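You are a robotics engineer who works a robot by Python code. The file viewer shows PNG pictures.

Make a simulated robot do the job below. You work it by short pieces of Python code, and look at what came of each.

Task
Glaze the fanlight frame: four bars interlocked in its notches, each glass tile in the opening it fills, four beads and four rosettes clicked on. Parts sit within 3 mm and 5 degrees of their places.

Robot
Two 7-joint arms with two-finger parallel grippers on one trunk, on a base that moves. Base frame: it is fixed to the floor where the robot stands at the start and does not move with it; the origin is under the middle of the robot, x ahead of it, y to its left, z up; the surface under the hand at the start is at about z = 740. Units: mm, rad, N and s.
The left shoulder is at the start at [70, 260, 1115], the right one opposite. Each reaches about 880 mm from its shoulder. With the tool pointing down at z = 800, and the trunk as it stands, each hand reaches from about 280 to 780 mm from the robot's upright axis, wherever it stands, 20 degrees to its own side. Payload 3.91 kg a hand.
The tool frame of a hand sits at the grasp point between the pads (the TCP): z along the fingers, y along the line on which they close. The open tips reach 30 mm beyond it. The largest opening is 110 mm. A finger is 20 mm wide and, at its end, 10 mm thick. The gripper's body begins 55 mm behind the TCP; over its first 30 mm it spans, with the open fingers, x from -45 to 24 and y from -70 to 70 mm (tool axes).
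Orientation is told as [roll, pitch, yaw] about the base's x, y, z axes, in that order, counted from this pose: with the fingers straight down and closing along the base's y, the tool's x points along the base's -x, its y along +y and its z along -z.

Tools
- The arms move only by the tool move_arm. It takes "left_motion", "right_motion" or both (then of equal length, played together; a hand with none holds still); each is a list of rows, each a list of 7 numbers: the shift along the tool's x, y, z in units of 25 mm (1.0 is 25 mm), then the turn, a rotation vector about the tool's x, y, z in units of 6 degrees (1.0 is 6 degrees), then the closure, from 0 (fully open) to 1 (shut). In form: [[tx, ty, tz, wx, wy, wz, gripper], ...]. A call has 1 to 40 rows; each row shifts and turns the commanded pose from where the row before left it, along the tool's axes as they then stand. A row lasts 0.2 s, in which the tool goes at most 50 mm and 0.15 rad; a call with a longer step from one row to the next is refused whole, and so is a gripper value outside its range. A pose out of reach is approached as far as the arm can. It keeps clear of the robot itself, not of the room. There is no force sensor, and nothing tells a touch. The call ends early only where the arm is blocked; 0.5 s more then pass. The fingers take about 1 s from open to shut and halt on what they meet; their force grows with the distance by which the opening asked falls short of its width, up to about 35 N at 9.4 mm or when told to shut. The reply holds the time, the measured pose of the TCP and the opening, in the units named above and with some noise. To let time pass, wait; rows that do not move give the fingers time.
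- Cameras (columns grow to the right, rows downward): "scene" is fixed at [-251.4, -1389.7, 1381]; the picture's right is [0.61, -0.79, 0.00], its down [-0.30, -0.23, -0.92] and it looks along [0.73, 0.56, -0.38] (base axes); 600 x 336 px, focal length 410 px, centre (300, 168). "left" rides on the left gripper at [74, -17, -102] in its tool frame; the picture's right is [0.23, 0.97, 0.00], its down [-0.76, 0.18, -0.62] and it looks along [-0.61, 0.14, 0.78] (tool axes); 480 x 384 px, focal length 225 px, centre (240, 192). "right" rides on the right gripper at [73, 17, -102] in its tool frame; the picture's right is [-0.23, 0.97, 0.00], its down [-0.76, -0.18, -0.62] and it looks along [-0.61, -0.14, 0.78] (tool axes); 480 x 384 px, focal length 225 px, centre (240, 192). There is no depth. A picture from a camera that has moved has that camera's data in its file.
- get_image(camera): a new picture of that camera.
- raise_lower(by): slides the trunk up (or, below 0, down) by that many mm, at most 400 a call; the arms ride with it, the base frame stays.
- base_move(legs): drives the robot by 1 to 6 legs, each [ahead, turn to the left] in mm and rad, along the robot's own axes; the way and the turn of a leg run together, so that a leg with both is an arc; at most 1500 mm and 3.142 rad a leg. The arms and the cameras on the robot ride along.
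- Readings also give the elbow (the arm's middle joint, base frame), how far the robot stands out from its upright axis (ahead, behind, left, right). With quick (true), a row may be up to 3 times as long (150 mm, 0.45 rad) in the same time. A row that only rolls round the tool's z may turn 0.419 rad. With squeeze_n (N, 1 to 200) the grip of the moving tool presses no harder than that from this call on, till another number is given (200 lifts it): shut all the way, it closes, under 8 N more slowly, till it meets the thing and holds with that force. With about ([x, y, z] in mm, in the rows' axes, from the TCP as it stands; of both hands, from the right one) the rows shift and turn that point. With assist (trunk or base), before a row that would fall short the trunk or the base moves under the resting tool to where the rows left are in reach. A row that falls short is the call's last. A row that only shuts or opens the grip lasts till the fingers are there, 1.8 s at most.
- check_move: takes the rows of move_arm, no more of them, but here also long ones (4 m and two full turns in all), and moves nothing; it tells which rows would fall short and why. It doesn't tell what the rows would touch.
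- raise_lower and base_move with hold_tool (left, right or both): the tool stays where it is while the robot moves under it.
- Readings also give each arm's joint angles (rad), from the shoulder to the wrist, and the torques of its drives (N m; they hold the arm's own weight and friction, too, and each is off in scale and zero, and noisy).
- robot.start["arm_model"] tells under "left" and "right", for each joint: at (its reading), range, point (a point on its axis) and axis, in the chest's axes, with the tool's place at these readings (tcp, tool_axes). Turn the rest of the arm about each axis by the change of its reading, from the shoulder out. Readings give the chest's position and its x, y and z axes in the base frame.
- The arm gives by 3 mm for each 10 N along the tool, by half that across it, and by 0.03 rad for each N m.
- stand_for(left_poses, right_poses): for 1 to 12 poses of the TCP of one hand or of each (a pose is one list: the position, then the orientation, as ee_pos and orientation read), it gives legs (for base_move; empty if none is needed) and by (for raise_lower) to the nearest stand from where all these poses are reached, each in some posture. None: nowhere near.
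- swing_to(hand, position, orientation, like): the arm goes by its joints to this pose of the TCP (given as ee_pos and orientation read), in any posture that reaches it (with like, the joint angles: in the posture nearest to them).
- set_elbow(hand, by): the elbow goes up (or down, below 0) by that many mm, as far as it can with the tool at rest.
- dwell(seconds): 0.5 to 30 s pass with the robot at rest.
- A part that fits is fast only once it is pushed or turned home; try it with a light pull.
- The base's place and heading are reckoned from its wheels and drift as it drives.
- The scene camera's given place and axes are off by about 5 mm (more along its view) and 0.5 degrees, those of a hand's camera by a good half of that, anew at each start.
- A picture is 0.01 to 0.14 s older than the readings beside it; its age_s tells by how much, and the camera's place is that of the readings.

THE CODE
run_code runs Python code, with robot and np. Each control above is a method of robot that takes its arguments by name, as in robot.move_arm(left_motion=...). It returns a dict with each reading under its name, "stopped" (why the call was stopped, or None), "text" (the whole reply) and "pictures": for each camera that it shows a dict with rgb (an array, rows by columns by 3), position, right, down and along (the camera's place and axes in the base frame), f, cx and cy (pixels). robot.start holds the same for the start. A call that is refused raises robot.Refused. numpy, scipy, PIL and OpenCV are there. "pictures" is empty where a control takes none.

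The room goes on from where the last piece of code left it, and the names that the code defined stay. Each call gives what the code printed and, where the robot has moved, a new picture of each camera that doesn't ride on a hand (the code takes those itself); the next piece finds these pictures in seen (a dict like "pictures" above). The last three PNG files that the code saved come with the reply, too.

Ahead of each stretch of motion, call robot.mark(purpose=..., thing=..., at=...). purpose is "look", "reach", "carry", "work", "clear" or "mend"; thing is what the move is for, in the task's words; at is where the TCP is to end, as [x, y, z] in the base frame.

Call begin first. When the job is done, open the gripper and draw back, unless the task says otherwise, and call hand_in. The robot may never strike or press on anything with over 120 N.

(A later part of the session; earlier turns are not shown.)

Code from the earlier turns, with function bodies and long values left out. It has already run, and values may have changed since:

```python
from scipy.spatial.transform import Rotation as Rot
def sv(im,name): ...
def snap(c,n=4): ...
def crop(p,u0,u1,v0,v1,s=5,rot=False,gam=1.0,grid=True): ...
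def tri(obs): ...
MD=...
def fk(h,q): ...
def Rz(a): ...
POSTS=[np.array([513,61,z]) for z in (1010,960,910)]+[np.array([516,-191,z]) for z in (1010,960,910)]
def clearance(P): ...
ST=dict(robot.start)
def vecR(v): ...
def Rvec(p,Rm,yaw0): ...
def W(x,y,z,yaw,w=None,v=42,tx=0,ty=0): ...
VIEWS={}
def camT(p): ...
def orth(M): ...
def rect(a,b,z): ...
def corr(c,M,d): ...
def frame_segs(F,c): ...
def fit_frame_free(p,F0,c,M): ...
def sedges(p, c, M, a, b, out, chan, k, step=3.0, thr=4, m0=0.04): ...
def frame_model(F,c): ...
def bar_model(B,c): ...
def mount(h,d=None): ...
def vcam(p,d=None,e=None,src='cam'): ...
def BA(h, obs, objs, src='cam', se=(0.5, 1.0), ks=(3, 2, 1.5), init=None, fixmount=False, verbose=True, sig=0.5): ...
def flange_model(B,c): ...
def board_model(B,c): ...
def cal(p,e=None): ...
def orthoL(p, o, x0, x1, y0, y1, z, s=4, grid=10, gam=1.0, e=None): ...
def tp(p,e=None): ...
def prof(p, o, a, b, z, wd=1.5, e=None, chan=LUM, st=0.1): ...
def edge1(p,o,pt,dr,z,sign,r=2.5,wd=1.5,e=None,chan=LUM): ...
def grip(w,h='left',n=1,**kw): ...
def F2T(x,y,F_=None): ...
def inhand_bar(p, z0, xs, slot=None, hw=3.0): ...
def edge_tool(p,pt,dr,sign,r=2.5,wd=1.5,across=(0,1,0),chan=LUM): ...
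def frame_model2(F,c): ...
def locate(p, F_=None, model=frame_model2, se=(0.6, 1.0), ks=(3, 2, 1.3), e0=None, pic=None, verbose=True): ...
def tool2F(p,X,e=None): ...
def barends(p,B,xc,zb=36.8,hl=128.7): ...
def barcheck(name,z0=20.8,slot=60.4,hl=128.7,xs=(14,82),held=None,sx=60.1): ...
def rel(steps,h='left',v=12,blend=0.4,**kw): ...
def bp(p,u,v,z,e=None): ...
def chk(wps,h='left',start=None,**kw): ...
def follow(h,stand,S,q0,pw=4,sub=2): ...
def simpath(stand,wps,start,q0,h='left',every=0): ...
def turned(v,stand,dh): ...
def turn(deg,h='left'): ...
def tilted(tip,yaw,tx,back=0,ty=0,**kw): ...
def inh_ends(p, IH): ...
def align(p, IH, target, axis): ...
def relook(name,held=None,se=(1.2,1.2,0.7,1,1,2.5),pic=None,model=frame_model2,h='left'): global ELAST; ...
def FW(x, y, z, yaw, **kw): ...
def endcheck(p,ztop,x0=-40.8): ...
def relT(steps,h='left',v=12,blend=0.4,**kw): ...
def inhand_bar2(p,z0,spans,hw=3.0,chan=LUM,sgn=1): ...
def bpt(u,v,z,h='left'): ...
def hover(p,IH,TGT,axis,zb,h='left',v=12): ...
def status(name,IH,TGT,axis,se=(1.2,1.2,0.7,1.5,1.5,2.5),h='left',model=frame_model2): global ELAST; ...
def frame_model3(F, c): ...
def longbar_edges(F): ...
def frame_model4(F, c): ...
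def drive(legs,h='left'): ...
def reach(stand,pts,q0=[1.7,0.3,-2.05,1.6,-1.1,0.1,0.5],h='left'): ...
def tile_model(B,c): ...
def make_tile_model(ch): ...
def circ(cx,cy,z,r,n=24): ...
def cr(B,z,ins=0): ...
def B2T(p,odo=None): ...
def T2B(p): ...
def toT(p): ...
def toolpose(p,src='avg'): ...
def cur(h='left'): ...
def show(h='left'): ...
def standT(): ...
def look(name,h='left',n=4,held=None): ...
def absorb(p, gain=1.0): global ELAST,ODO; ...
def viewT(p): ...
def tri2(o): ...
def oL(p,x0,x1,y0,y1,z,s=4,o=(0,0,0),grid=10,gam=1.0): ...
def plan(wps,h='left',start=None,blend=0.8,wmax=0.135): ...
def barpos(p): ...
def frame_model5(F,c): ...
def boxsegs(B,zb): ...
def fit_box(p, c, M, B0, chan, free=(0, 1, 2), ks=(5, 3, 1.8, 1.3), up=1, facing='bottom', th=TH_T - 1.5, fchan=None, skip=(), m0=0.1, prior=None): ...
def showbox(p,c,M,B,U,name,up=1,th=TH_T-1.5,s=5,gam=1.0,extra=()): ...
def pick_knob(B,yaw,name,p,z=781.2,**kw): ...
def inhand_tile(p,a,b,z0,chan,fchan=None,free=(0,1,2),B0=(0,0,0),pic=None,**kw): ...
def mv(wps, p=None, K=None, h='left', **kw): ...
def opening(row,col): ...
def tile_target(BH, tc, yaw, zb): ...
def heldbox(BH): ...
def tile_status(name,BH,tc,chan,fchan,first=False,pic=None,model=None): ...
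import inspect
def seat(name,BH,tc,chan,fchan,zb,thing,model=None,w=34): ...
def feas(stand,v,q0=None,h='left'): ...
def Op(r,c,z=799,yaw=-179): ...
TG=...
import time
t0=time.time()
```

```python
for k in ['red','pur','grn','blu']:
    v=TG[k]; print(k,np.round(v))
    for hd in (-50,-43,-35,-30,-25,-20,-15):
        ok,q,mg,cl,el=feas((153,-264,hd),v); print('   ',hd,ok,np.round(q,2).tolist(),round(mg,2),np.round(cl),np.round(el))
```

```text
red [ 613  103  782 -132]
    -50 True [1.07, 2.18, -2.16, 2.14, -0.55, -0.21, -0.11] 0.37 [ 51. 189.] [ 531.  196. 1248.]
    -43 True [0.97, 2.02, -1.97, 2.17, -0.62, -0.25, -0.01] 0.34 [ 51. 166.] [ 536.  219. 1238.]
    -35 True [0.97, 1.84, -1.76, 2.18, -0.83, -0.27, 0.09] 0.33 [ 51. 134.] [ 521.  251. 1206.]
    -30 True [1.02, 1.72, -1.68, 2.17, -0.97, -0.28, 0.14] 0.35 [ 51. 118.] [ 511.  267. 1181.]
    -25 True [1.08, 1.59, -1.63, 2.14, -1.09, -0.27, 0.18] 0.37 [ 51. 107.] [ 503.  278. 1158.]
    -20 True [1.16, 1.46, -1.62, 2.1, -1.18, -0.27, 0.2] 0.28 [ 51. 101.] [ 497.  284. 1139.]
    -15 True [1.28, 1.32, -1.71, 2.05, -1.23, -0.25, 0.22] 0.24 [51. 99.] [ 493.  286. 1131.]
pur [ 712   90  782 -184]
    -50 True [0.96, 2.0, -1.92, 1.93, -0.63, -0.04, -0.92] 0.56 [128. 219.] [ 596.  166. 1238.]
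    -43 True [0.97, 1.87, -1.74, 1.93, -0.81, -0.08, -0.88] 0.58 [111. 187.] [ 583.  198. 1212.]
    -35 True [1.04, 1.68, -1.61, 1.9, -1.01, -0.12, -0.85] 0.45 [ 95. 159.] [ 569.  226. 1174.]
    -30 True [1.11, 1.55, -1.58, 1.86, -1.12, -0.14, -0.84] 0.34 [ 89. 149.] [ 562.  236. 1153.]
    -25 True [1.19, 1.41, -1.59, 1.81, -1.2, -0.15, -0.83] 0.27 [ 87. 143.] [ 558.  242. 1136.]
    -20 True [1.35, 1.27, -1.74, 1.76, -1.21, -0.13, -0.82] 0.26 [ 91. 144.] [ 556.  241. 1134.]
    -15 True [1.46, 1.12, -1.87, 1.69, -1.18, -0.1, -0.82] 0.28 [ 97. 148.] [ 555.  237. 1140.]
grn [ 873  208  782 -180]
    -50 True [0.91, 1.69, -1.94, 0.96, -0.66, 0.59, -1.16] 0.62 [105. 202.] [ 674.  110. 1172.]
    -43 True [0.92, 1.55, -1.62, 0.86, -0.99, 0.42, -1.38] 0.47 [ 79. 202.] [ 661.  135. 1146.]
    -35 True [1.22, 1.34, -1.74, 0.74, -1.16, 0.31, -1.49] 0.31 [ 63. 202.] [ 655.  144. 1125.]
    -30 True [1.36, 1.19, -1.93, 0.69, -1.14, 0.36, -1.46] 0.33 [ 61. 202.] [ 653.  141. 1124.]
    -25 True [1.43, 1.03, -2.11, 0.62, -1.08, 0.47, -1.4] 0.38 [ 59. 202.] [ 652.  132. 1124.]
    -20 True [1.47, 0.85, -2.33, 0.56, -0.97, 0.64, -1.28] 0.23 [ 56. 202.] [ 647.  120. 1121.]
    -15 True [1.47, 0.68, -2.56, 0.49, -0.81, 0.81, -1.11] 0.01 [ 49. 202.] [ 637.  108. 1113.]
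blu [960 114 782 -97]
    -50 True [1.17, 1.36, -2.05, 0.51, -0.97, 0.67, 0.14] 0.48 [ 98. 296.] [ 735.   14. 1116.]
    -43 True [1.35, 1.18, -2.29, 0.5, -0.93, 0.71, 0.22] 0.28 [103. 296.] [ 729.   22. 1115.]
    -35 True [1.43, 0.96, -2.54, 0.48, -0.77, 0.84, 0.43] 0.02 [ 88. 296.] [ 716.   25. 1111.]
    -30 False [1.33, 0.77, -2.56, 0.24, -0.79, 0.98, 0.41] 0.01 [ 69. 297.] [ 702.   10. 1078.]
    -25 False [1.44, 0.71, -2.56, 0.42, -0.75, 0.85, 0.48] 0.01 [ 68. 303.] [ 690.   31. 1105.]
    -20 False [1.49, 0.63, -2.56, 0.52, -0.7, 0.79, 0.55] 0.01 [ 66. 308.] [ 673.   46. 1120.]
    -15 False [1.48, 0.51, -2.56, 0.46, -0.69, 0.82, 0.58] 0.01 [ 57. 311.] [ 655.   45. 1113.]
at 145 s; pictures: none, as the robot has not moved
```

```python
def chk2(wps,start=None,h='left',v=120):
    # coarse rows for long what-if paths
    ws=[dict(w,v=45) for w in wps]; rows,S=plan(ws,h,start)
    st=max(1,int(np.ceil(len(rows)/40))); idx=list(range(0,len(S),st)); 
    if idx[-1]!=len(S)-1: idx.append(len(S)-1)
    S=S[idx]; rows=[]
    for i in range(len(S)-1):
        Ra,Rb=vecR(S[i]),vecR(S[i+1]); rows.append(np.r_[Ra.T@(S[i+1,:3]-S[i,:3])/25,np.rad2deg(Rot.from_matrix(Ra.T@Rb).as_rotvec())/6,0.7].tolist())
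    return len(rows),robot.check_move(**{h+'_motion':rows[:40]})['text'][:500]
a=cur()
base=[W(a[0],a[1],a[2]+35,a[3]),W(680,-330,900,-179),W(690,-100,900,-170)]
P_={'red':base+[W(650,90,900,-140),W(613,103,870,-132),W(613,103,782,-132)],
    'pur':base+[W(712,90,890,-184),W(712,90,782,-184)],
    'grn':base+[W(720,150,900,-180),W(873,208,850,-180),W(873,208,782,-180)],
    'blu':base+[W(720,120,900,-140),W(900,140,880,-100),W(960,114,850,-97),W(960,114,782,-97)]}
for k,w in P_.items():
    print(k,chk2(w)); print('    ',simpath(standT(),w,cur(),ST['left_joint angles']))
```

```text
red (22, 'left hand would fall short: row 14, 15, 16, 17, 18 (row 14: joint 3, 5 at its end (1 is at the shoulder); short by 43.0 mm and 0.07 rad; another posture of the arm reaches the last pose; with assist the robot looks for a place from which the rows are in reach)')
     {'bad': [14, 15], 'post': 51, 'wall': 177, 'q': array([ 0.03,  1.93, -1.54,  2.17, -0.06, -0.24,  0.05]), 'elb': array([ 633.09,  142.84, 1279.64]), 'margin': array([0.54, 0.37, 0.01, 0.11, 0.01, 1.77, 2.42])}
pur (21, 'left hand would fall short: row 13, 14, 15, 16, 17, 18 (row 13: joint 3, 5 at its end (1 is at the shoulder); short by 4.0 mm and 0.0 rad; another posture of the arm reaches the last pose; with assist the robot looks for a place from which the rows are in reach)')
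     {'bad': [15], 'post': 93, 'wall': 195, 'q': array([ 0.15,  1.88, -1.29,  1.94, -0.42, -0.03, -0.78]), 'elb': array([ 634.1 ,  148.08, 1262.13]), 'margin': array([0.57, 0.47, 0.01, 0.11, 0.01, 1.82, 2.23])}
grn (25, 'left hand would fall short: row 13, 14, 15, 16, 17, 18, 19, 20, 21 (row 13: joint 3, 5 at its end (1 is at the shoulder); short by 9.0 mm and 0.0 rad; another posture of the arm reaches the last pose; with assist the robot looks for a place from which the rows are in reach)')
     {'bad': [14, 15], 'post': 81, 'wall': 188, 'q': array([ 0.14,  1.54, -0.82,  0.84, -1.01,  0.41, -1.41]), 'elb': array([ 661.53,  132.7 , 1144.11]), 'margin': array([0.53, 0.42, 0.01, 0.11, 0.01, 1.45, 1.58])}
blu (28, 'left hand would fall short: row 14, 15, 16, 17, 18 (row 14: joint 3, 5 at its end (1 is at the shoulder); short by 41.0 mm and 0.052 rad; another posture of the arm reaches the last pose; with assist the robot looks for a place from which the rows are in reach)')
     {'bad': [14, 15, 27], 'post': 93, 'wall': 189, 'q': array([-1.14,  1.89, -0.02,  0.99, -0.49,  0.66,  0.68]), 'elb': array([ 717.56,   55.03, 1196.73]), 'margin': array([0.01, 0.46, 0.01, 0.11, 0.01, 1.25, 2.14])}
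at 145 s; pictures: scene
```

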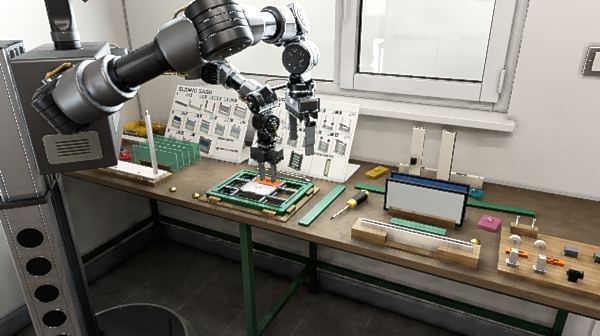

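```python
import re
def remap(wps,stand):
    s=standT(); dh=np.rad2deg(s[2])-stand[2]; out=[]
    for w in wps:
        v=w['v6'].copy(); v[:3]=Rz(np.deg2rad(dh))@(v[:3]-[stand[0],stand[1],0])+[s[0],s[1],s[3]-stand[3]]; v[3]+=dh; out.append(dict(w,v6=v))
    return out
def chks(stand,wps):
    n,t=chk2(remap(wps,stand))
    if 'every row is in reach' in t: return 'ok'
    m=re.search(r'row ([\d, ]+) \(row \d+: (.*?)[;(].*?short by ([\d.]+)',t)
    return f"{n}:{m.group(1)}|{m.group(2)}|{m.group(3)}" if m else t[:150]
def paths(zc=893):
    b=[W(620,-480,860,-179),W(680,-300,zc,-179)]
    return {'red':b+[W(660,-20,zc,-150),W(613,103,zc-15,-132),W(613,103,782,-132)],
    'pur':b+[W(712,90,zc,-184),W(712,90,782,-184)],
    'grn':b+[W(740,60,zc,-180),W(790,170,zc-10,-180),W(873,208,830,-180),W(873,208,782,-180)],
    'blu':b+[W(750,-50,zc,-130),W(800,110,zc,-100),W(900,130,850,-97),W(960,114,820,-97),W(960,114,782,-97)]}
def rt(w): return w+w[-2::-1]
for k,w in paths().items():
    for zc in (1130,1176,1230):
        print(k,zc,[(hd,chks((153,-264,hd,zc),w)) for hd in (-35,-30,-25,-20,-15,-10)])
```

```text
red 1130 [(-35, '21:14, 15, 16, 17, 18|joint 3, 5 at its end |6.0'), (-30, '21:16, 17, 18|joint 3, 5 at its end |46.0'), (-25, '21:17, 18|joint 3, 5 at its end |38.0'), (-20, 'ok'), (-15, 'ok'), (-10, 'ok')]
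red 1176 [(-35, '20:14, 15, 16, 17|joint 3, 5 at its end |25.0'), (-30, '20:15, 16, 17|joint 3, 5 at its end |20.0'), (-25, '21:17, 18|joint 3, 5 at its end |17.0'), (-20, 'ok'), (-15, 'ok'), (-10, 'ok')]
red 1230 [(-35, 'ok'), (-30, 'ok'), (-25, 'ok'), (-20, 'ok'), (-15, 'ok'), (-10, 'ok')]
pur 1130 [(-35, '21:15, 16, 17|joint 3, 5 at its end |39.0'), (-30, '21:16, 17|joint 3, 5 at its end |23.0'), (-25, 'ok'), (-20, 'ok'), (-15, 'ok'), (-10, 'ok')]
pur 1176 [(-35, '20:14, 15, 16|joint 3, 5 at its end |7.0'), (-30, '20:16|joint 3, 5 at its end |27.0'), (-25, 'ok'), (-20, 'ok'), (-15, 'ok'), (-10, 'ok')]
pur 1230 [(-35, 'ok'), (-30, 'ok'), (-25, 'ok'), (-20, 'ok'), (-15, 'ok'), (-10, 'ok')]
grn 1130 [(-35, '24:15, 16, 17, 18, 19|joint 3, 5 at its end |31.0'), (-30, '24:16, 17, 18, 19|joint 3, 5 at its end |6.0'), (-25, 'ok'), (-20, 'ok'), (-15, 'ok'), (-10, '27:25, 26|joint 3 at its end |8.0')]
grn 1176 [(-35, '23:15, 16, 17, 18|joint 3, 5 at its end |36.0'), (-30, '23:17|joint 3, 5 at its end |24.0'), (-25, 'ok'), (-20, 'ok'), (-15, 'ok'), (-10, '26:24, 25|joint 3 at its end |8.0')]
grn 1230 [(-35, 'ok'), (-30, 'ok'), (-25, 'ok'), (-20, 'ok'), (-15, '25:24|joint 3 at its end |11.0'), (-10, '26:24, 25|joint 3 at its end |17.0')]
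blu 1130 [(-35, '25:16, 17, 18|joint 3, 5 at its end |20.0'), (-30, '25:25|joint 3 at its end |5.0'), (-25, '25:23, 24|joint 3 at its end |13.0'), (-20, '26:24, 25|joint 3 at its end |36.0'), (-15, '27:24, 25, 26|joint 3 at its end |18.0'), (-10, '27:24, 25, 26|joint 3 at its end |34.0')]
blu 1176 [(-35, '24:16, 17|joint 3, 5 at its end |7.0'), (-30, '24:23|joint 3 at its end |17.0'), (-25, '25:23, 24|joint 3 at its end |16.0'), (-20, '25:23, 24|joint 3 at its end |35.0'), (-15, '26:23, 24, 25|joint 3 at its end |14.0'), (-10, '27:24, 25, 26|joint 3 at its end |35.0')]
blu 1230 [(-35, 'ok'), (-30, '24:22, 23|joint 3 at its end |5.0'), (-25, '24:22, 23|joint 3 at its end |21.0'), (-20, '25:22, 23, 24|joint 3 at its end |3.0'), (-15, '26:23, 24, 25|joint 3 at its end |20.0'), (-10, '27:24, 25, 26|joint 3 at its end |42.0')]
at 145 s; pictures: scene
```

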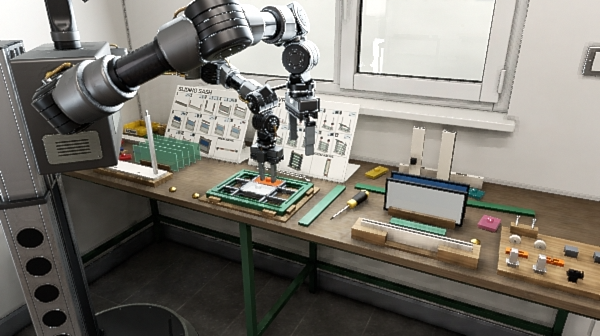

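```python
PL={'red':Op('near','left'),'pur':Op('mid','right'),'grn':Op('near','right'),'blu':Op('mid','left',yaw=-179)}
def back(k,w): 
    t=PL[k]; return w[-2:0:-1]+[W(t[0]+20,t[1]+40,850,t[3]),W(*t)]
for zc in (1230,1255,1280):
  for hd in (-50,-47,-43.5,-40):
    print(zc,hd,[(k,chks((153,-264,hd,zc),w+back(k,w))) for k,w in paths().items()])
```

```text
1230 -50 [('red', 'ok'), ('pur', 'ok'), ('grn', 'ok'), ('blu', 'ok')]
1230 -47 [('red', 'ok'), ('pur', 'ok'), ('grn', 'ok'), ('blu', 'ok')]
1230 -43.5 [('red', 'ok'), ('pur', 'ok'), ('grn', 'ok'), ('blu', 'ok')]
1230 -40 [('red', 'ok'), ('pur', '21:20, 21|joint 2 at its end |22.0'), ('grn', '24:23, 24|joint 2 at its end |22.0'), ('blu', 'ok')]
1255 -50 [('red', 'ok'), ('pur', 'ok'), ('grn', 'ok'), ('blu', 'ok')]
1255 -47 [('red', 'ok'), ('pur', 'ok'), ('grn', 'ok'), ('blu', 'ok')]
1255 -43.5 [('red', 'ok'), ('pur', 'ok'), ('grn', '24:24|joint 2 at its end |8.0'), ('blu', 'ok')]
1255 -40 [('red', 'ok'), ('pur', '21:20, 21|joint 2 at its end |30.0'), ('grn', '24:23, 24|joint 2 at its end |29.0'), ('blu', 'ok')]
1280 -50 [('red', 'ok'), ('pur', 'ok'), ('grn', 'ok'), ('blu', 'ok')]
1280 -47 [('red', 'ok'), ('pur', 'ok'), ('grn', 'ok'), ('blu', 'ok')]
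1280 -43.5 [('red', 'ok'), ('pur', '21:21|joint 2, 3 at its end |11.0'), ('grn', '24:24|joint 2 at its end |17.0'), ('blu', 'ok')]
1280 -40 [('red', 'ok'), ('pur', '21:20, 21|joint 2, 3 at its end |36.0'), ('grn', '24:23, 24|joint 2 at its end |7.0'), ('blu', 'ok')]
at 145 s; pictures: scene
```

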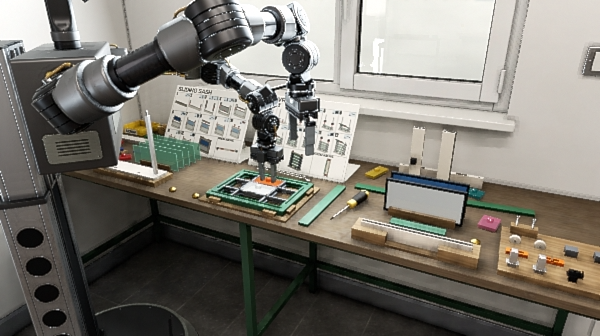

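```python
def simdetail(stand,wps,start,q0,h='left',step=2):
    st=(stand[0],stand[1],np.deg2rad(stand[2]),stand[3]); rows,S=plan(wps,h,start); o=follow(h,st,S,q0)
    for i in range(0,len(S),step):
        print(i,o[i][0],np.round(S[i,:4]).astype(int).tolist(),np.round(o[i][1],2).tolist(),'elb',np.round(o[i][2][3]).astype(int).tolist(),np.round(clearance(o[i][2])))
stand=(153,-264,-48,1240)
s0,_=turned(cur(),standT(),-4.5); s0[2]+=64
for k in ('red','blu'):
    w=paths()[k]; print(k); simdetail(stand,w+back(k,w),s0,ST['left_joint angles'])
```

```text
red
0 True [608, -636, 862, -183] [1.57, 0.07, -2.06, 1.23, -1.11, 0.15, 0.4] elb [647, -424, 1225] [160. 809.]
2 True [611, -601, 861, -182] [1.59, 0.16, -2.06, 1.4, -1.1, 0.09, 0.48] elb [672, -399, 1232] [159. 784.]
4 True [617, -518, 860, -180] [1.61, 0.37, -2.07, 1.74, -1.08, -0.05, 0.62] elb [718, -338, 1238] [157. 723.]
6 True [634, -437, 868, -179] [1.63, 0.58, -2.09, 1.98, -1.1, -0.14, 0.64] elb [752, -266, 1243] [158. 651.]
8 True [661, -358, 882, -179] [1.66, 0.81, -2.09, 2.14, -1.15, -0.19, 0.55] elb [771, -177, 1248] [163. 562.]
10 True [678, -278, 893, -177] [1.65, 1.08, -2.05, 2.26, -1.23, -0.23, 0.46] elb [767, -78, 1242] [127. 463.]
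12 True [672, -194, 893, -168] [1.46, 1.36, -1.84, 2.37, -1.32, -0.28, 0.46] elb [735, 23, 1221] [100. 362.]
14 True [666, -110, 893, -159] [1.09, 1.64, -1.53, 2.4, -1.23, -0.3, 0.34] elb [678, 110, 1239] [114. 275.]
16 True [659, -26, 892, -150] [0.65, 1.9, -1.44, 2.35, -0.82, -0.29, 0.13] elb [630, 145, 1318] [113. 240.]
18 True [632, 53, 884, -139] [0.28, 2.03, -1.61, 2.28, -0.25, -0.24, 0.02] elb [628, 124, 1375] [ 62. 261.]
20 True [613, 102, 847, -132] [-0.06, 1.93, -1.68, 2.15, 0.17, -0.22, 0.03] elb [667, 101, 1343] [ 53. 284.]
22 True [613, 103, 805, -132] [-0.16, 1.81, -1.6, 2.06, 0.2, -0.25, 0.05] elb [677, 103, 1298] [ 52. 282.]
24 True [617, 92, 874, -134] [-0.07, 2.01, -1.65, 2.21, 0.14, -0.2, 0.02] elb [662, 92, 1372] [ 51. 293.]
26 True [645, 18, 888, -144] [0.16, 2.01, -1.4, 2.31, -0.33, -0.27, 0.06] elb [646, 108, 1373] [ 82. 277.]
28 True [663, -63, 893, -154] [0.07, 1.88, -0.93, 2.38, -0.71, -0.31, 0.21] elb [674, 96, 1333] [138. 289.]
30 True [669, -147, 893, -163] [0.31, 1.49, -0.63, 2.41, -1.42, -0.29, 0.41] elb [698, 80, 1200] [102. 305.]
32 True [675, -231, 893, -172] [1.36, 1.25, -1.68, 2.33, -1.39, -0.26, 0.47] elb [750, -15, 1206] [107. 400.]
34 True [668, -311, 890, -179] [1.63, 0.97, -2.02, 2.23, -1.22, -0.22, 0.5] elb [772, -119, 1239] [136. 504.]
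36 True [616, -374, 875, -179] [1.64, 0.69, -2.12, 2.21, -1.12, -0.25, 0.73] elb [763, -225, 1245] [151. 610.]
38 True [562, -437, 859, -179] [1.61, 0.43, -2.12, 2.11, -1.09, -0.24, 0.9] elb [730, -317, 1237] [156. 702.]
40 True [520, -494, 825, -179] [1.51, 0.24, -2.09, 1.92, -1.08, -0.23, 0.92] elb [689, -377, 1203] [147. 762.]
42 True [510, -514, 799, -179] [1.44, 0.18, -2.07, 1.8, -1.09, -0.24, 0.87] elb [674, -389, 1176] [138. 774.]
blu
0 True [608, -636, 862, -183] [1.57, 0.07, -2.06, 1.23, -1.11, 0.15, 0.4] elb [647, -424, 1225] [160. 809.]
2 True [611, -602, 861, -182] [1.59, 0.16, -2.06, 1.4, -1.1, 0.09, 0.48] elb [672, -399, 1232] [159. 784.]
4 True [617, -518, 860, -180] [1.61, 0.37, -2.07, 1.74, -1.08, -0.05, 0.62] elb [718, -338, 1238] [157. 723.]
6 True [634, -437, 868, -179] [1.63, 0.57, -2.09, 1.98, -1.1, -0.14, 0.64] elb [752, -267, 1243] [158. 652.]
8 True [661, -358, 882, -179] [1.65, 0.81, -2.09, 2.14, -1.15, -0.19, 0.55] elb [771, -178, 1248] [163. 563.]
10 True [686, -280, 893, -175] [1.65, 1.08, -2.04, 2.23, -1.23, -0.21, 0.46] elb [767, -77, 1242] [134. 462.]
12 True [708, -200, 893, -159] [1.46, 1.36, -1.8, 2.24, -1.32, -0.22, 0.48] elb [735, 23, 1221] [135. 362.]
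14 True [730, -121, 893, -144] [1.11, 1.59, -1.47, 2.18, -1.27, -0.19, 0.45] elb [689, 96, 1233] [168. 289.]
16 True [753, -42, 893, -129] [0.7, 1.79, -1.25, 2.06, -1.01, -0.1, 0.44] elb [655, 129, 1286] [189. 256.]
18 True [778, 38, 893, -113] [0.3, 1.92, -1.2, 1.89, -0.64, 0.09, 0.52] elb [651, 118, 1342] [192. 267.]
20 True [811, 108, 888, -100] [0.2, 1.92, -1.28, 1.64, -0.49, 0.28, 0.62] elb [657, 112, 1341] [192. 273.]
22 True [884, 126, 857, -98] [0.04, 1.71, -0.98, 1.2, -0.7, 0.43, 0.47] elb [685, 99, 1266] [185. 284.]
24 True [952, 116, 818, -97] [1.01, 1.28, -1.92, 0.45, -0.92, 0.67, 0.15] elb [730, 13, 1158] [153. 294.]
26 True [950, 117, 820, -97] [1.07, 1.31, -1.99, 0.53, -0.88, 0.66, 0.21] elb [728, 22, 1169] [156. 293.]
28 True [881, 126, 858, -98] [0.79, 1.67, -1.51, 1.17, -0.91, 0.33, 0.32] elb [673, 115, 1246] [170. 270.]
30 True [808, 107, 889, -101] [0.43, 1.9, -1.38, 1.64, -0.63, 0.24, 0.55] elb [644, 130, 1328] [192. 255.]
32 True [777, 35, 893, -114] [0.21, 1.94, -1.16, 1.9, -0.6, 0.09, 0.53] elb [656, 109, 1349] [192. 276.]
34 True [752, -45, 893, -129] [0.09, 1.87, -0.86, 2.08, -0.76, -0.07, 0.48] elb [675, 96, 1330] [192. 289.]
36 True [729, -124, 893, -145] [-0.3, 1.69, -0.19, 2.19, -1.1, -0.18, 0.47] elb [700, 80, 1269] [166. 305.]
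38 True [707, -203, 893, -160] [-0.91, 2.11, 0.16, 2.25, -0.72, -0.2, 0.51] elb [750, -55, 1336] [134. 440.]
40 True [685, -282, 893, -175] [-1.1, 2.33, 0.39, 2.24, -0.71, -0.19, 0.49] elb [760, -150, 1337] [135. 535.]
42 False [651, -357, 879, -179] [-1.14, 2.56, 0.42, 2.2, -0.6, -0.15, 0.6] elb [745, -235, 1348] [154. 620.]
44 False [613, -430, 861, -179] [-1.14, 2.56, 0.54, 2.19, -0.62, -0.1, 0.64] elb [743, -238, 1351] [175. 623.]
46 False [581, -493, 824, -179] [-1.14, 2.56, 0.57, 2.17, -0.56, -0.08, 0.63] elb [743, -238, 1351] [186. 623.]
48 False [571, -513, 799, -179] [-1.14, 2.56, 0.69, 2.25, -0.71, -0.21, 0.69] elb [742, -240, 1354] [184. 625.]
at 145 s; pictures: none, as the robot has not moved
```

```python
s0p=robot.start['pictures']['scene']; sn=snap('scene',8)
sv(crop(s0p,80,380,0,200,4.5,rot=False),'a.png'); sv(crop(sn,80,380,0,200,4.5,rot=False),'b.png')
sv(crop(VIEWS['s0'],100,480,150,384,3.5,gam=0.7),'c.png')
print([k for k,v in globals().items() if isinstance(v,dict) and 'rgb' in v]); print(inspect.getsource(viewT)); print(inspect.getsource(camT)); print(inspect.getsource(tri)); print(POSTS)
```

```text
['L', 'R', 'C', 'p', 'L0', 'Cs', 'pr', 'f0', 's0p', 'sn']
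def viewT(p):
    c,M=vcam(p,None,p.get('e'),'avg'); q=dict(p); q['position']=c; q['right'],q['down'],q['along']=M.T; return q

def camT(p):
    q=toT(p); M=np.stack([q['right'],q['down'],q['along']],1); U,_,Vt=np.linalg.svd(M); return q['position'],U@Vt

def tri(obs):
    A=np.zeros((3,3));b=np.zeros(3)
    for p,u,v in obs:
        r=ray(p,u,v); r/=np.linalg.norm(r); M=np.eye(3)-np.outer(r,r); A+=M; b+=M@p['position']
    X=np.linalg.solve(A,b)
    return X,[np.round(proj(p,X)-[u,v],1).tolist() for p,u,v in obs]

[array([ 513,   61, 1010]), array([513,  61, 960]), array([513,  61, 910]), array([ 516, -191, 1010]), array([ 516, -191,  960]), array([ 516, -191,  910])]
at 145 s; pictures: a.png, b.png, c.png
```

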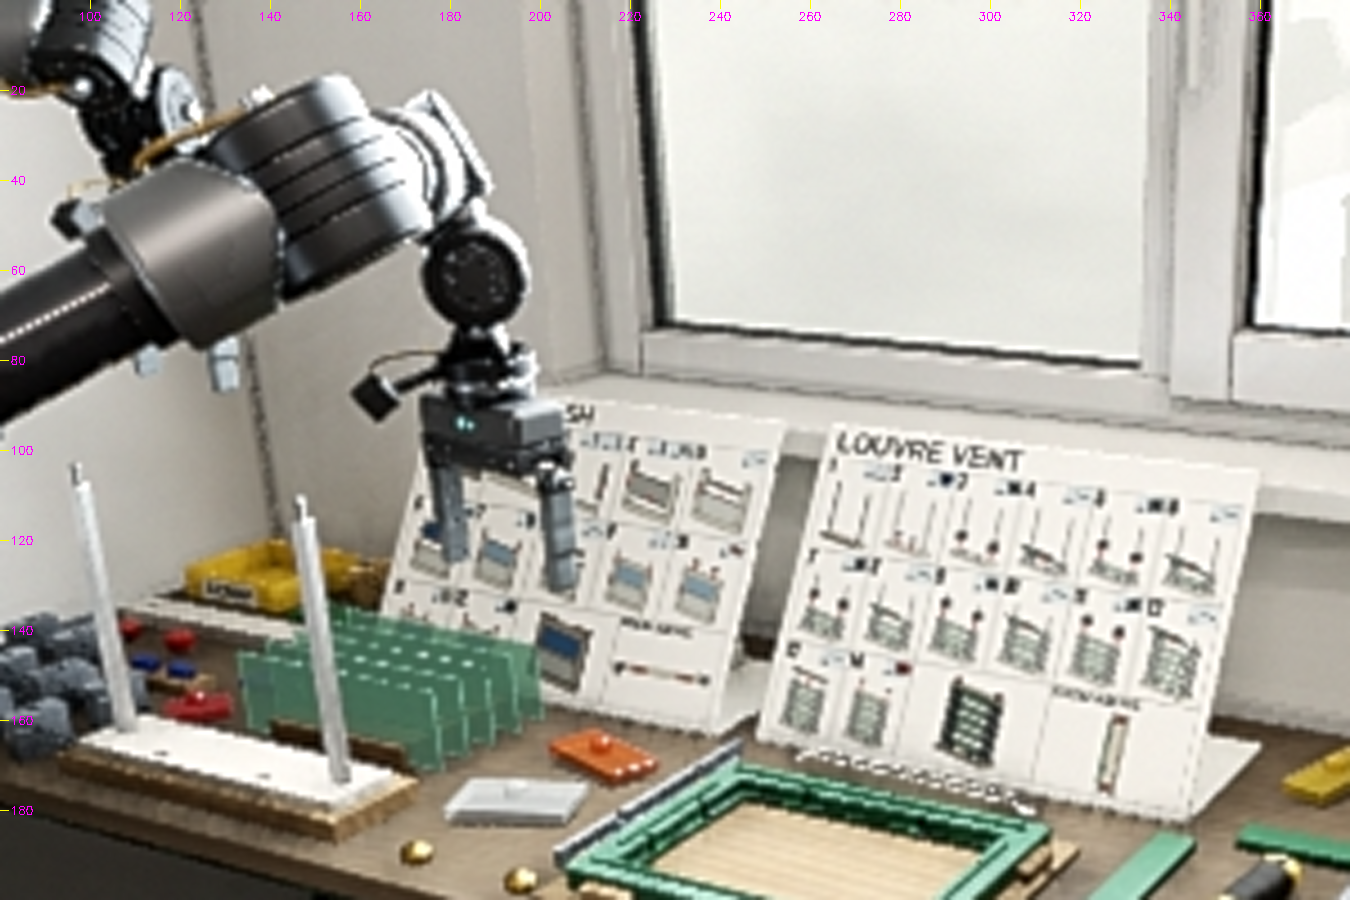

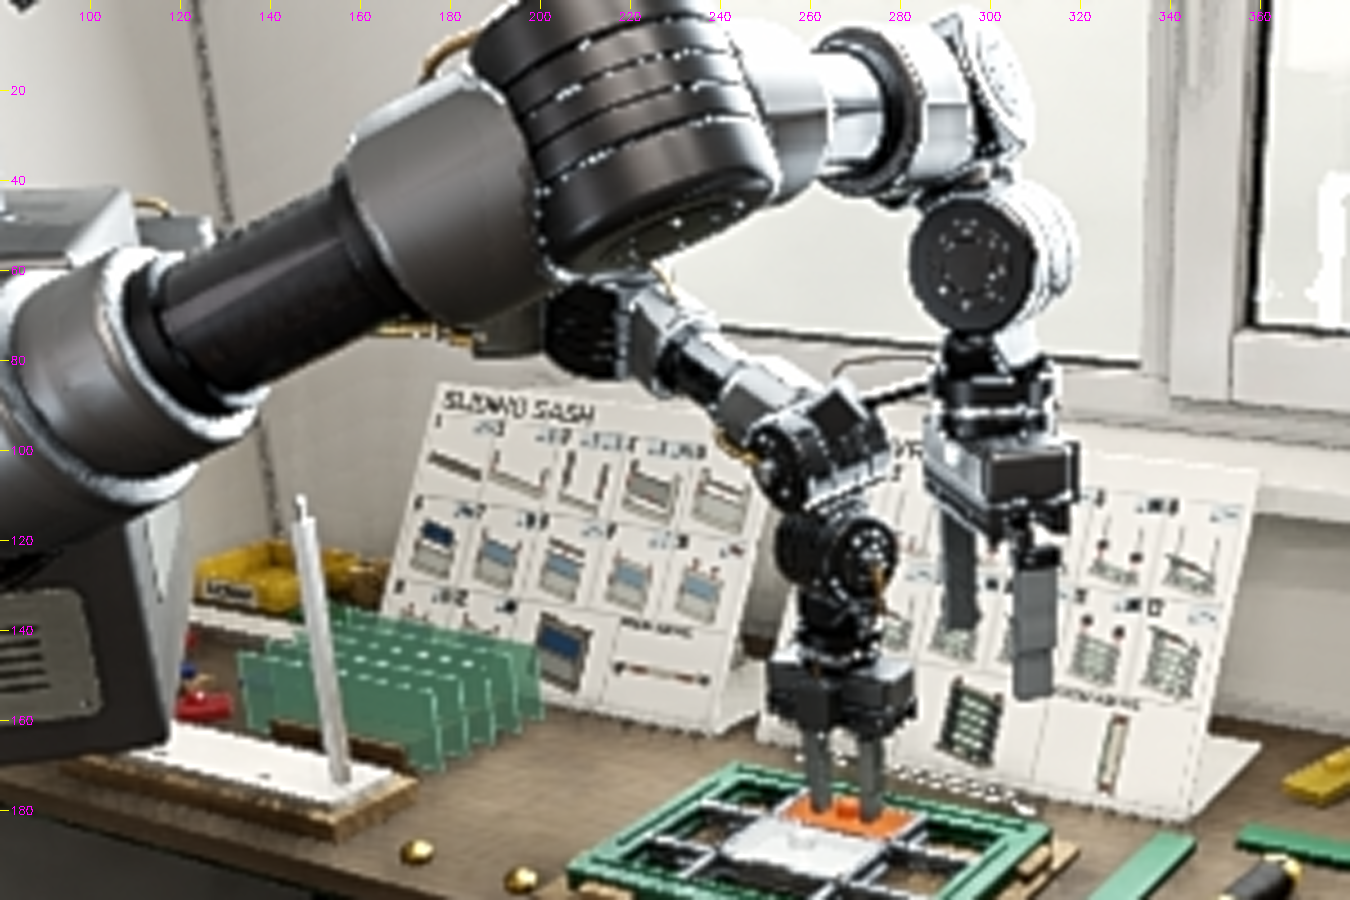

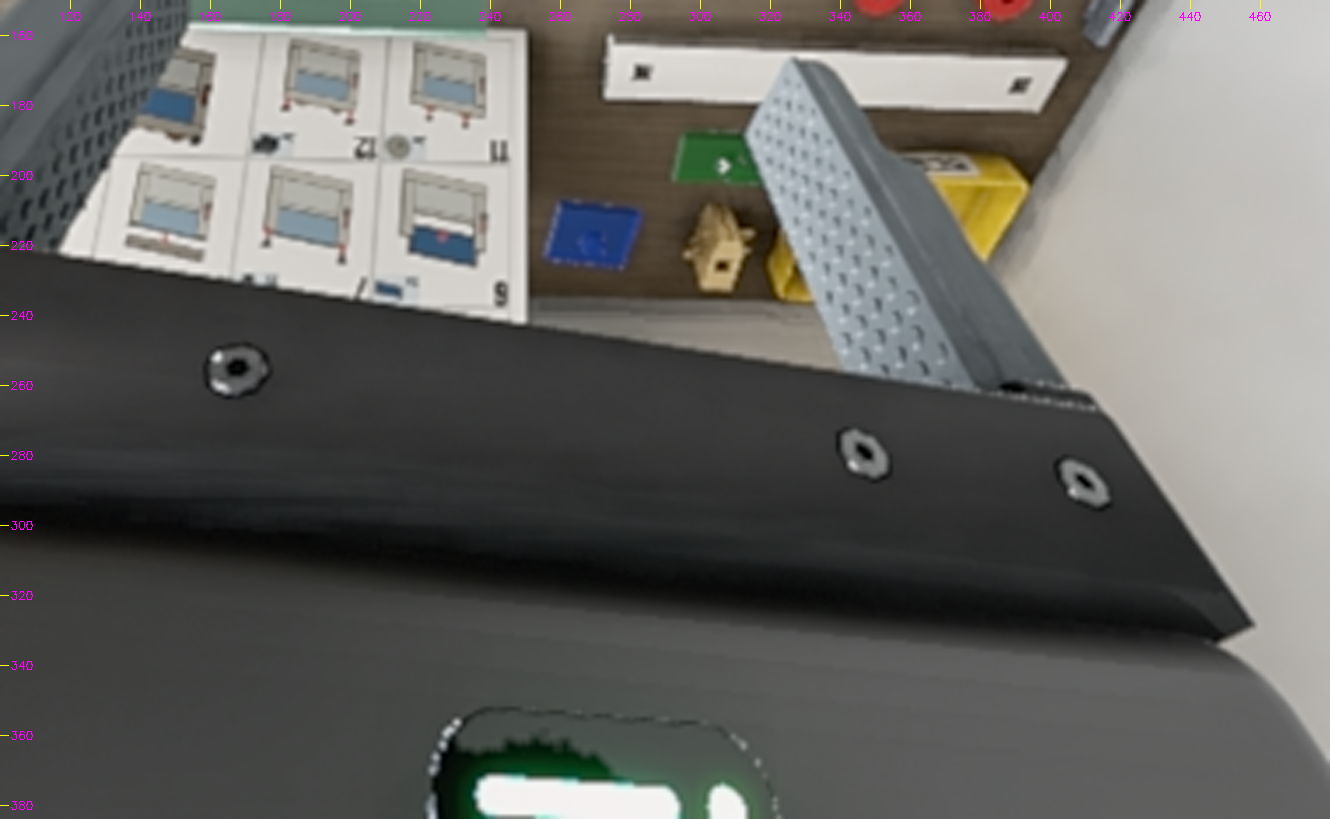

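```python
cS,MS=camT(sn); print(cS)
def sray(u,v): r=MS@[(u-300)/410,(v-168)/410,1]; return r
def sat(u,v,ax,val): r=sray(u,v); return np.round(cS+r*(val-cS[ax])/r[ax])
print('card top-left',[sat(177.5,85,1,y).tolist() for y in (45,55,65)])
print('card1 top-right',[sat(254,93.5,0,x).tolist() for x in (900,920,940)], 'bottom-right',sat(239,163,2,738))
print('card2 tr',[sat(359.5,104.5,0,x).tolist() for x in (900,920,940)],'br',sat(343,182,2,738),'foot',sat(360,165,2,739))
print('corner of room',sat(137,90,1,460),sat(137,90,1,470))
print('window left reveal',sat(197,40,0,1060),sat(199,80,0,1060))
print('sill right end',[sat(515,123,0,x).tolist() for x in (1000,1020,1060)])
print('posts',sat(147,110,0,516),sat(97,103,0,513))
# chest corner in robot frame
s=standT(); 
for (u,v) in [(117.5,165),(110,42),(122,120)]:
    r=sray(u,v); print((u,v),[np.round(np.r_[(Rz(-s[2])@(cS+r*t-[s[0],s[1],0]))]).astype(int).tolist() for t in (1000,1100,1200,1300,1400)])
sv(crop(sn,0,300,0,336,3,rot=False),'a.png'); sv(crop(s0p,0,300,0,336,3,rot=False),'b.png'); sv(crop(sn,380,600,40,290,4,rot=False),'c.png')
```

```text
[ -505.07 -1318.96  1381.  ]
card top-left [[934.0, 45.0, 1006.0], [944.0, 55.0, 1004.0], [955.0, 65.0, 1001.0]]
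card1 top-right [[900.0, -396.0, 1017.0], [920.0, -383.0, 1012.0], [940.0, -370.0, 1006.0]] bottom-right [ 806. -368.  738.]
card2 tr [[900.0, -850.0, 1021.0], [920.0, -843.0, 1016.0], [940.0, -837.0, 1011.0]] br [ 824. -828.  738.] foot [1012. -830.  739.]
corner of room [1063.  460.  920.] [1072.  470.  917.]
window left reveal [1060.   13. 1197.] [1060.   23. 1010.]
sill right end [[1000.0, -1363.0, 993.0], [1020.0, -1363.0, 988.0], [1060.0, -1364.0, 978.0]]
posts [ 516. -195. 1013.] [ 513.   60. 1011.]
(117.5, 165) [[140, -197, 1003], [130, -94, 966], [119, 8, 928], [108, 110, 890], [97, 212, 852]]
(110, 42) [[162, -82, 1280], [153, 32, 1270], [145, 145, 1260], [136, 259, 1250], [128, 373, 1240]]
(122, 120) [[165, -161, 1105], [157, -55, 1077], [148, 51, 1050], [140, 157, 1022], [132, 263, 994]]
at 145 s; pictures: a.png, b.png, c.png
```

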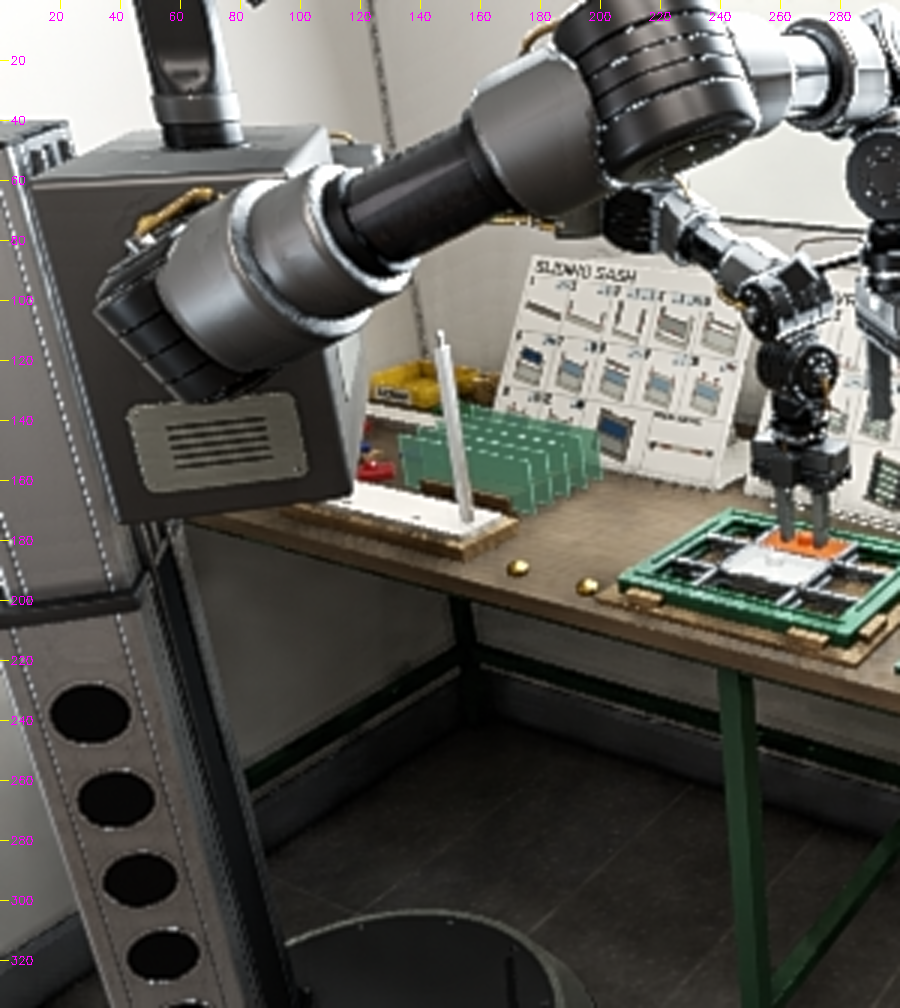

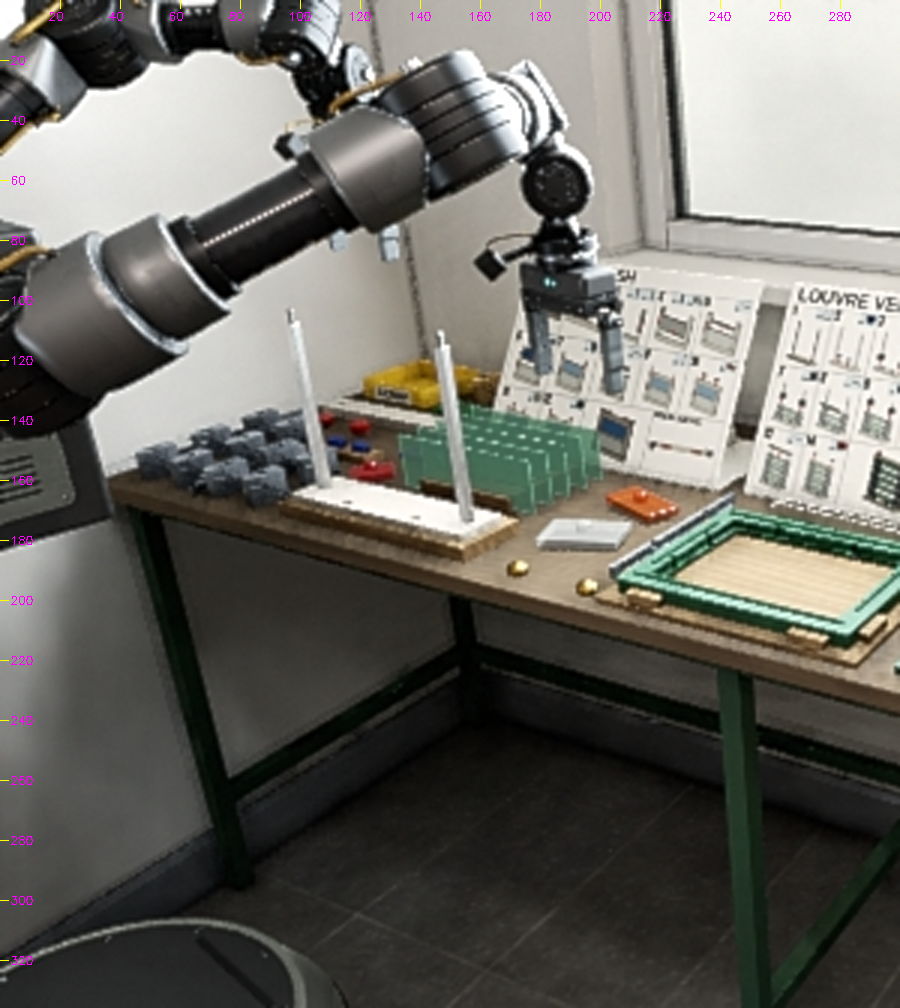

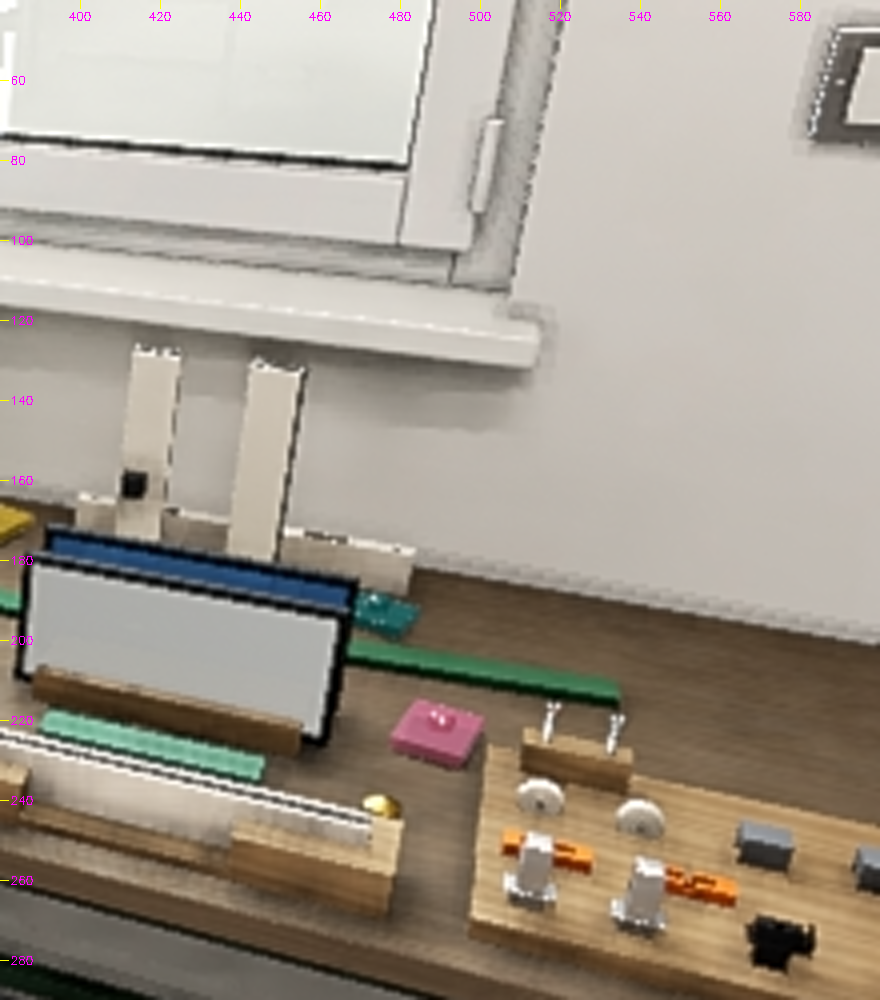

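```python
CARDP=np.array([[776+168*t+d*0.04,55-d,738+266*t] for t in np.linspace(0,1,22) for d in (0,15,30,50,80,120,170,230,300,380,460,560,680,800,885)])
SILLP=np.array([[x,y,z] for x in (1010,1035) for y in np.arange(-1363,80,24) for z in (955,990)])
def ptseg(Q,a,b):
    d=b-a; t=np.clip((Q-a)@d/max(d@d,1e-9),0,1); return np.linalg.norm(Q-a-t[:,None]*d,axis=1).min()
def handpts(v6,w=34):
    Rm=vecR(v6); P=[[x,y,z] for x in (-45,-10,24) for y in (-55,-25,0,25,55) for z in (-55,-85)]+[[x,y,z] for x in (60,105) for y in (-42,8) for z in (-80,-125)]
    return v6[:3]+np.array(P)@Rm.T
def clr(P,v6,Q):
    c=[ptseg(Q,P[1],P[3])-65,ptseg(Q,P[3],P[4])-48,ptseg(Q,P[4],P[5])-50,ptseg(Q,P[5],v6[:3]-85*vecR(v6)[:,2])-42]
    H=handpts(v6); c.append(np.linalg.norm(H[:,None]-Q[None],axis=2).min()); return np.array(c)
def test(stand,v6):
    st=(stand[0],stand[1],np.deg2rad(stand[2]),stand[3]); q0=[1.7,0.3,-2.05,1.6,-1.1,0.1,0.5]
    s0=np.r_[fk('left',q0)[0]@Rz(st[2]).T+[st[0],st[1],st[3]],0,0,0]; s0=Rvec(s0[:3],Rz(st[2])@fk('left',q0)[1],-180)
    ok,q,P=follow('left',st,list(np.linspace(s0,v6,10))+[v6]*2,q0,sub=1)[-1]
    return ok,q,P
for stand in [(153,-264,-40,1170),(200,-250,-25,1170),(200,-250,-20,1140),(200,-180,-20,1170),(200,-120,-20,1170),(200,-120,-25,1170)]:
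    for tilt in [(0,0),(-10,0),(10,0),(0,10),(0,-10)]:
        v6=np.array([960,116,782,-90,*tilt],float); ok,q,P=test(stand,v6)
        print(stand,tilt,ok,np.round(q,2).tolist(),'J4',np.round(P[3]).astype(int).tolist(),'J5',np.round(P[4]).astype(int).tolist(),'J6',np.round(P[5]).astype(int).tolist(),np.round(clr(P,v6,CARDP)).astype(int).tolist())
```

```text
(153, -264, -40, 1170) (0, 0) True [1.4, 1.1, -2.4, 0.5, -0.87, 0.77, 0.42] J4 [725, 25, 1115] J5 [938, 67, 1028] J6 [960, 116, 972] [181, -21, -25, 26, 43]
(153, -264, -40, 1170) (-10, 0) True [1.35, 1.14, -2.46, 0.46, -0.63, 1.0, 0.56] J4 [717, 40, 1107] J5 [925, 102, 1020] J6 [960, 149, 969] [182, 5, 3, 58, 48]
(153, -264, -40, 1170) (10, 0) True [1.39, 1.06, -2.28, 0.5, -1.04, 0.52, 0.34] J4 [730, 9, 1113] J5 [947, 36, 1029] J6 [960, 83, 969] [176, -22, -42, 1, 45]
(153, -264, -40, 1170) (0, 10) False [1.37, 1.03, -2.56, 0.44, -0.83, 0.98, 0.47] J4 [730, 3, 1103] J5 [942, 47, 1014] J6 [968, 102, 966] [170, -35, -47, 20, 52]
(153, -264, -40, 1170) (0, -10) True [1.11, 1.33, -1.52, 0.77, -1.04, 0.17, 0.21] J4 [689, 95, 1118] J5 [911, 103, 1044] J6 [927, 116, 969] [214, 23, 8, 20, 38]
(200, -250, -25, 1170) (0, 0) True [1.47, 0.84, -2.17, 0.63, -1.07, 0.48, 0.37] J4 [728, 83, 1124] J5 [947, 82, 1041] J6 [960, 116, 972] [183, -2, -9, 26, 43]
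(200, -250, -25, 1170) (-10, 0) True [1.46, 0.87, -2.26, 0.6, -0.92, 0.73, 0.41] J4 [723, 96, 1123] J5 [939, 113, 1034] J6 [960, 149, 969] [188, 17, 15, 58, 48]
(200, -250, -25, 1170) (10, 0) True [1.45, 0.8, -2.1, 0.63, -1.18, 0.27, 0.38] J4 [733, 66, 1121] J5 [952, 51, 1039] J6 [960, 83, 969] [176, -11, -34, 1, 45]
(200, -250, -25, 1170) (0, 10) False [1.35, 0.62, -2.56, 0.22, -1.08, 1.04, 0.34] J4 [736, 13, 1074] J5 [960, 47, 1014] J6 [977, 110, 971] [150, -33, -31, 29, 52]
(200, -250, -25, 1170) (0, -10) True [1.32, 1.05, -1.66, 0.94, -1.09, 0.02, 0.35] J4 [693, 154, 1115] J5 [913, 115, 1045] J6 [927, 116, 969] [224, 31, 11, 20, 38]
(200, -250, -20, 1140) (0, 0) True [1.56, 0.68, -2.39, 0.6, -1.02, 0.64, 0.46] J4 [719, 74, 1113] J5 [939, 74, 1034] J6 [960, 116, 972] [184, -12, -17, 26, 43]
(200, -250, -20, 1140) (-10, 0) True [1.55, 0.73, -2.42, 0.58, -0.88, 0.84, 0.5] J4 [713, 91, 1109] J5 [933, 108, 1029] J6 [960, 149, 969] [189, 12, 10, 58, 48]
(200, -250, -20, 1140) (10, 0) True [1.55, 0.62, -2.36, 0.59, -1.12, 0.48, 0.46] J4 [724, 52, 1110] J5 [944, 40, 1031] J6 [960, 83, 969] [177, -21, -43, 1, 45]
(200, -250, -20, 1140) (0, 10) False [1.59, 0.64, -2.56, 0.65, -0.94, 0.83, 0.57] J4 [722, 63, 1121] J5 [938, 59, 1029] J6 [963, 104, 972] [185, -22, -31, 17, 52]
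(200, -250, -20, 1140) (0, -10) True [1.46, 0.91, -1.79, 0.88, -1.12, 0.08, 0.36] J4 [688, 148, 1105] J5 [912, 110, 1045] J6 [927, 116, 969] [221, 28, 10, 20, 38]
(200, -180, -20, 1170) (0, 0) True [1.49, 0.6, -2.25, 0.63, -1.04, 0.52, 0.54] J4 [725, 113, 1125] J5 [940, 83, 1039] J6 [960, 116, 972] [192, -3, -9, 26, 43]
(200, -180, -20, 1170) (-10, 0) True [1.48, 0.67, -2.23, 0.63, -0.94, 0.66, 0.53] J4 [719, 136, 1123] J5 [936, 119, 1036] J6 [960, 149, 969] [202, 24, 22, 58, 48]
(200, -180, -20, 1170) (10, 0) True [1.49, 0.52, -2.32, 0.6, -1.11, 0.44, 0.58] J4 [729, 82, 1122] J5 [942, 44, 1034] J6 [960, 83, 969] [181, -18, -42, 1, 45]
(200, -180, -20, 1170) (0, 10) False [1.5, 0.5, -2.56, 0.55, -0.93, 0.88, 0.66] J4 [729, 83, 1121] J5 [943, 66, 1027] J6 [972, 111, 972] [181, -22, -27, 27, 52]
(200, -180, -20, 1170) (0, -10) True [1.39, 0.82, -1.75, 0.93, -1.1, 0.0, 0.49] J4 [701, 186, 1115] J5 [913, 116, 1045] J6 [927, 116, 969] [230, 32, 11, 20, 38]
(200, -120, -20, 1170) (0, 0) True [1.5, 0.53, -2.2, 0.66, -1.07, 0.46, 0.62] J4 [729, 144, 1127] J5 [940, 88, 1041] J6 [960, 116, 972] [198, 2, -5, 26, 43]
(200, -120, -20, 1170) (-10, 0) True [1.48, 0.61, -2.12, 0.69, -1.0, 0.55, 0.59] J4 [724, 174, 1124] J5 [937, 127, 1040] J6 [960, 149, 969] [212, 33, 30, 58, 48]
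(200, -120, -20, 1170) (10, 0) True [1.5, 0.42, -2.35, 0.61, -1.11, 0.45, 0.69] J4 [731, 106, 1124] J5 [939, 45, 1033] J6 [960, 83, 969] [184, -18, -43, 1, 45]
(200, -120, -20, 1170) (0, 10) False [1.5, 0.41, -2.56, 0.53, -0.95, 0.89, 0.73] J4 [731, 106, 1118] J5 [943, 71, 1027] J6 [976, 115, 972] [182, -20, -23, 32, 52]
(200, -120, -20, 1170) (0, -10) True [1.42, 0.73, -1.78, 0.96, -1.1, -0.02, 0.62] J4 [713, 213, 1117] J5 [914, 117, 1046] J6 [927, 116, 969] [236, 33, 11, 20, 38]
(200, -120, -25, 1170) (0, 0) True [1.48, 0.73, -2.02, 0.82, -1.14, 0.29, 0.6] J4 [741, 170, 1130] J5 [948, 98, 1046] J6 [960, 116, 972] [200, 12, 2, 26, 43]
(200, -120, -25, 1170) (-10, 0) True [1.46, 0.81, -1.96, 0.83, -1.07, 0.4, 0.56] J4 [734, 198, 1126] J5 [944, 136, 1044] J6 [960, 149, 969] [217, 43, 37, 58, 48]
(200, -120, -25, 1170) (10, 0) True [1.49, 0.63, -2.11, 0.77, -1.21, 0.22, 0.65] J4 [748, 135, 1130] J5 [950, 57, 1041] J6 [960, 83, 969] [181, -10, -32, 1, 45]
(200, -120, -25, 1170) (0, 10) False [1.44, 0.47, -2.56, 0.4, -1.06, 0.95, 0.6] J4 [746, 86, 1100] J5 [965, 64, 1020] J6 [992, 116, 969] [156, -24, -22, 43, 52]
(200, -120, -25, 1170) (0, -10) True [1.4, 0.89, -1.75, 1.1, -1.1, -0.06, 0.66] J4 [722, 228, 1119] J5 [917, 120, 1046] J6 [927, 116, 969] [238, 34, 12, 20, 38]
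at 145 s; pictures: none, as the robot has not moved
```

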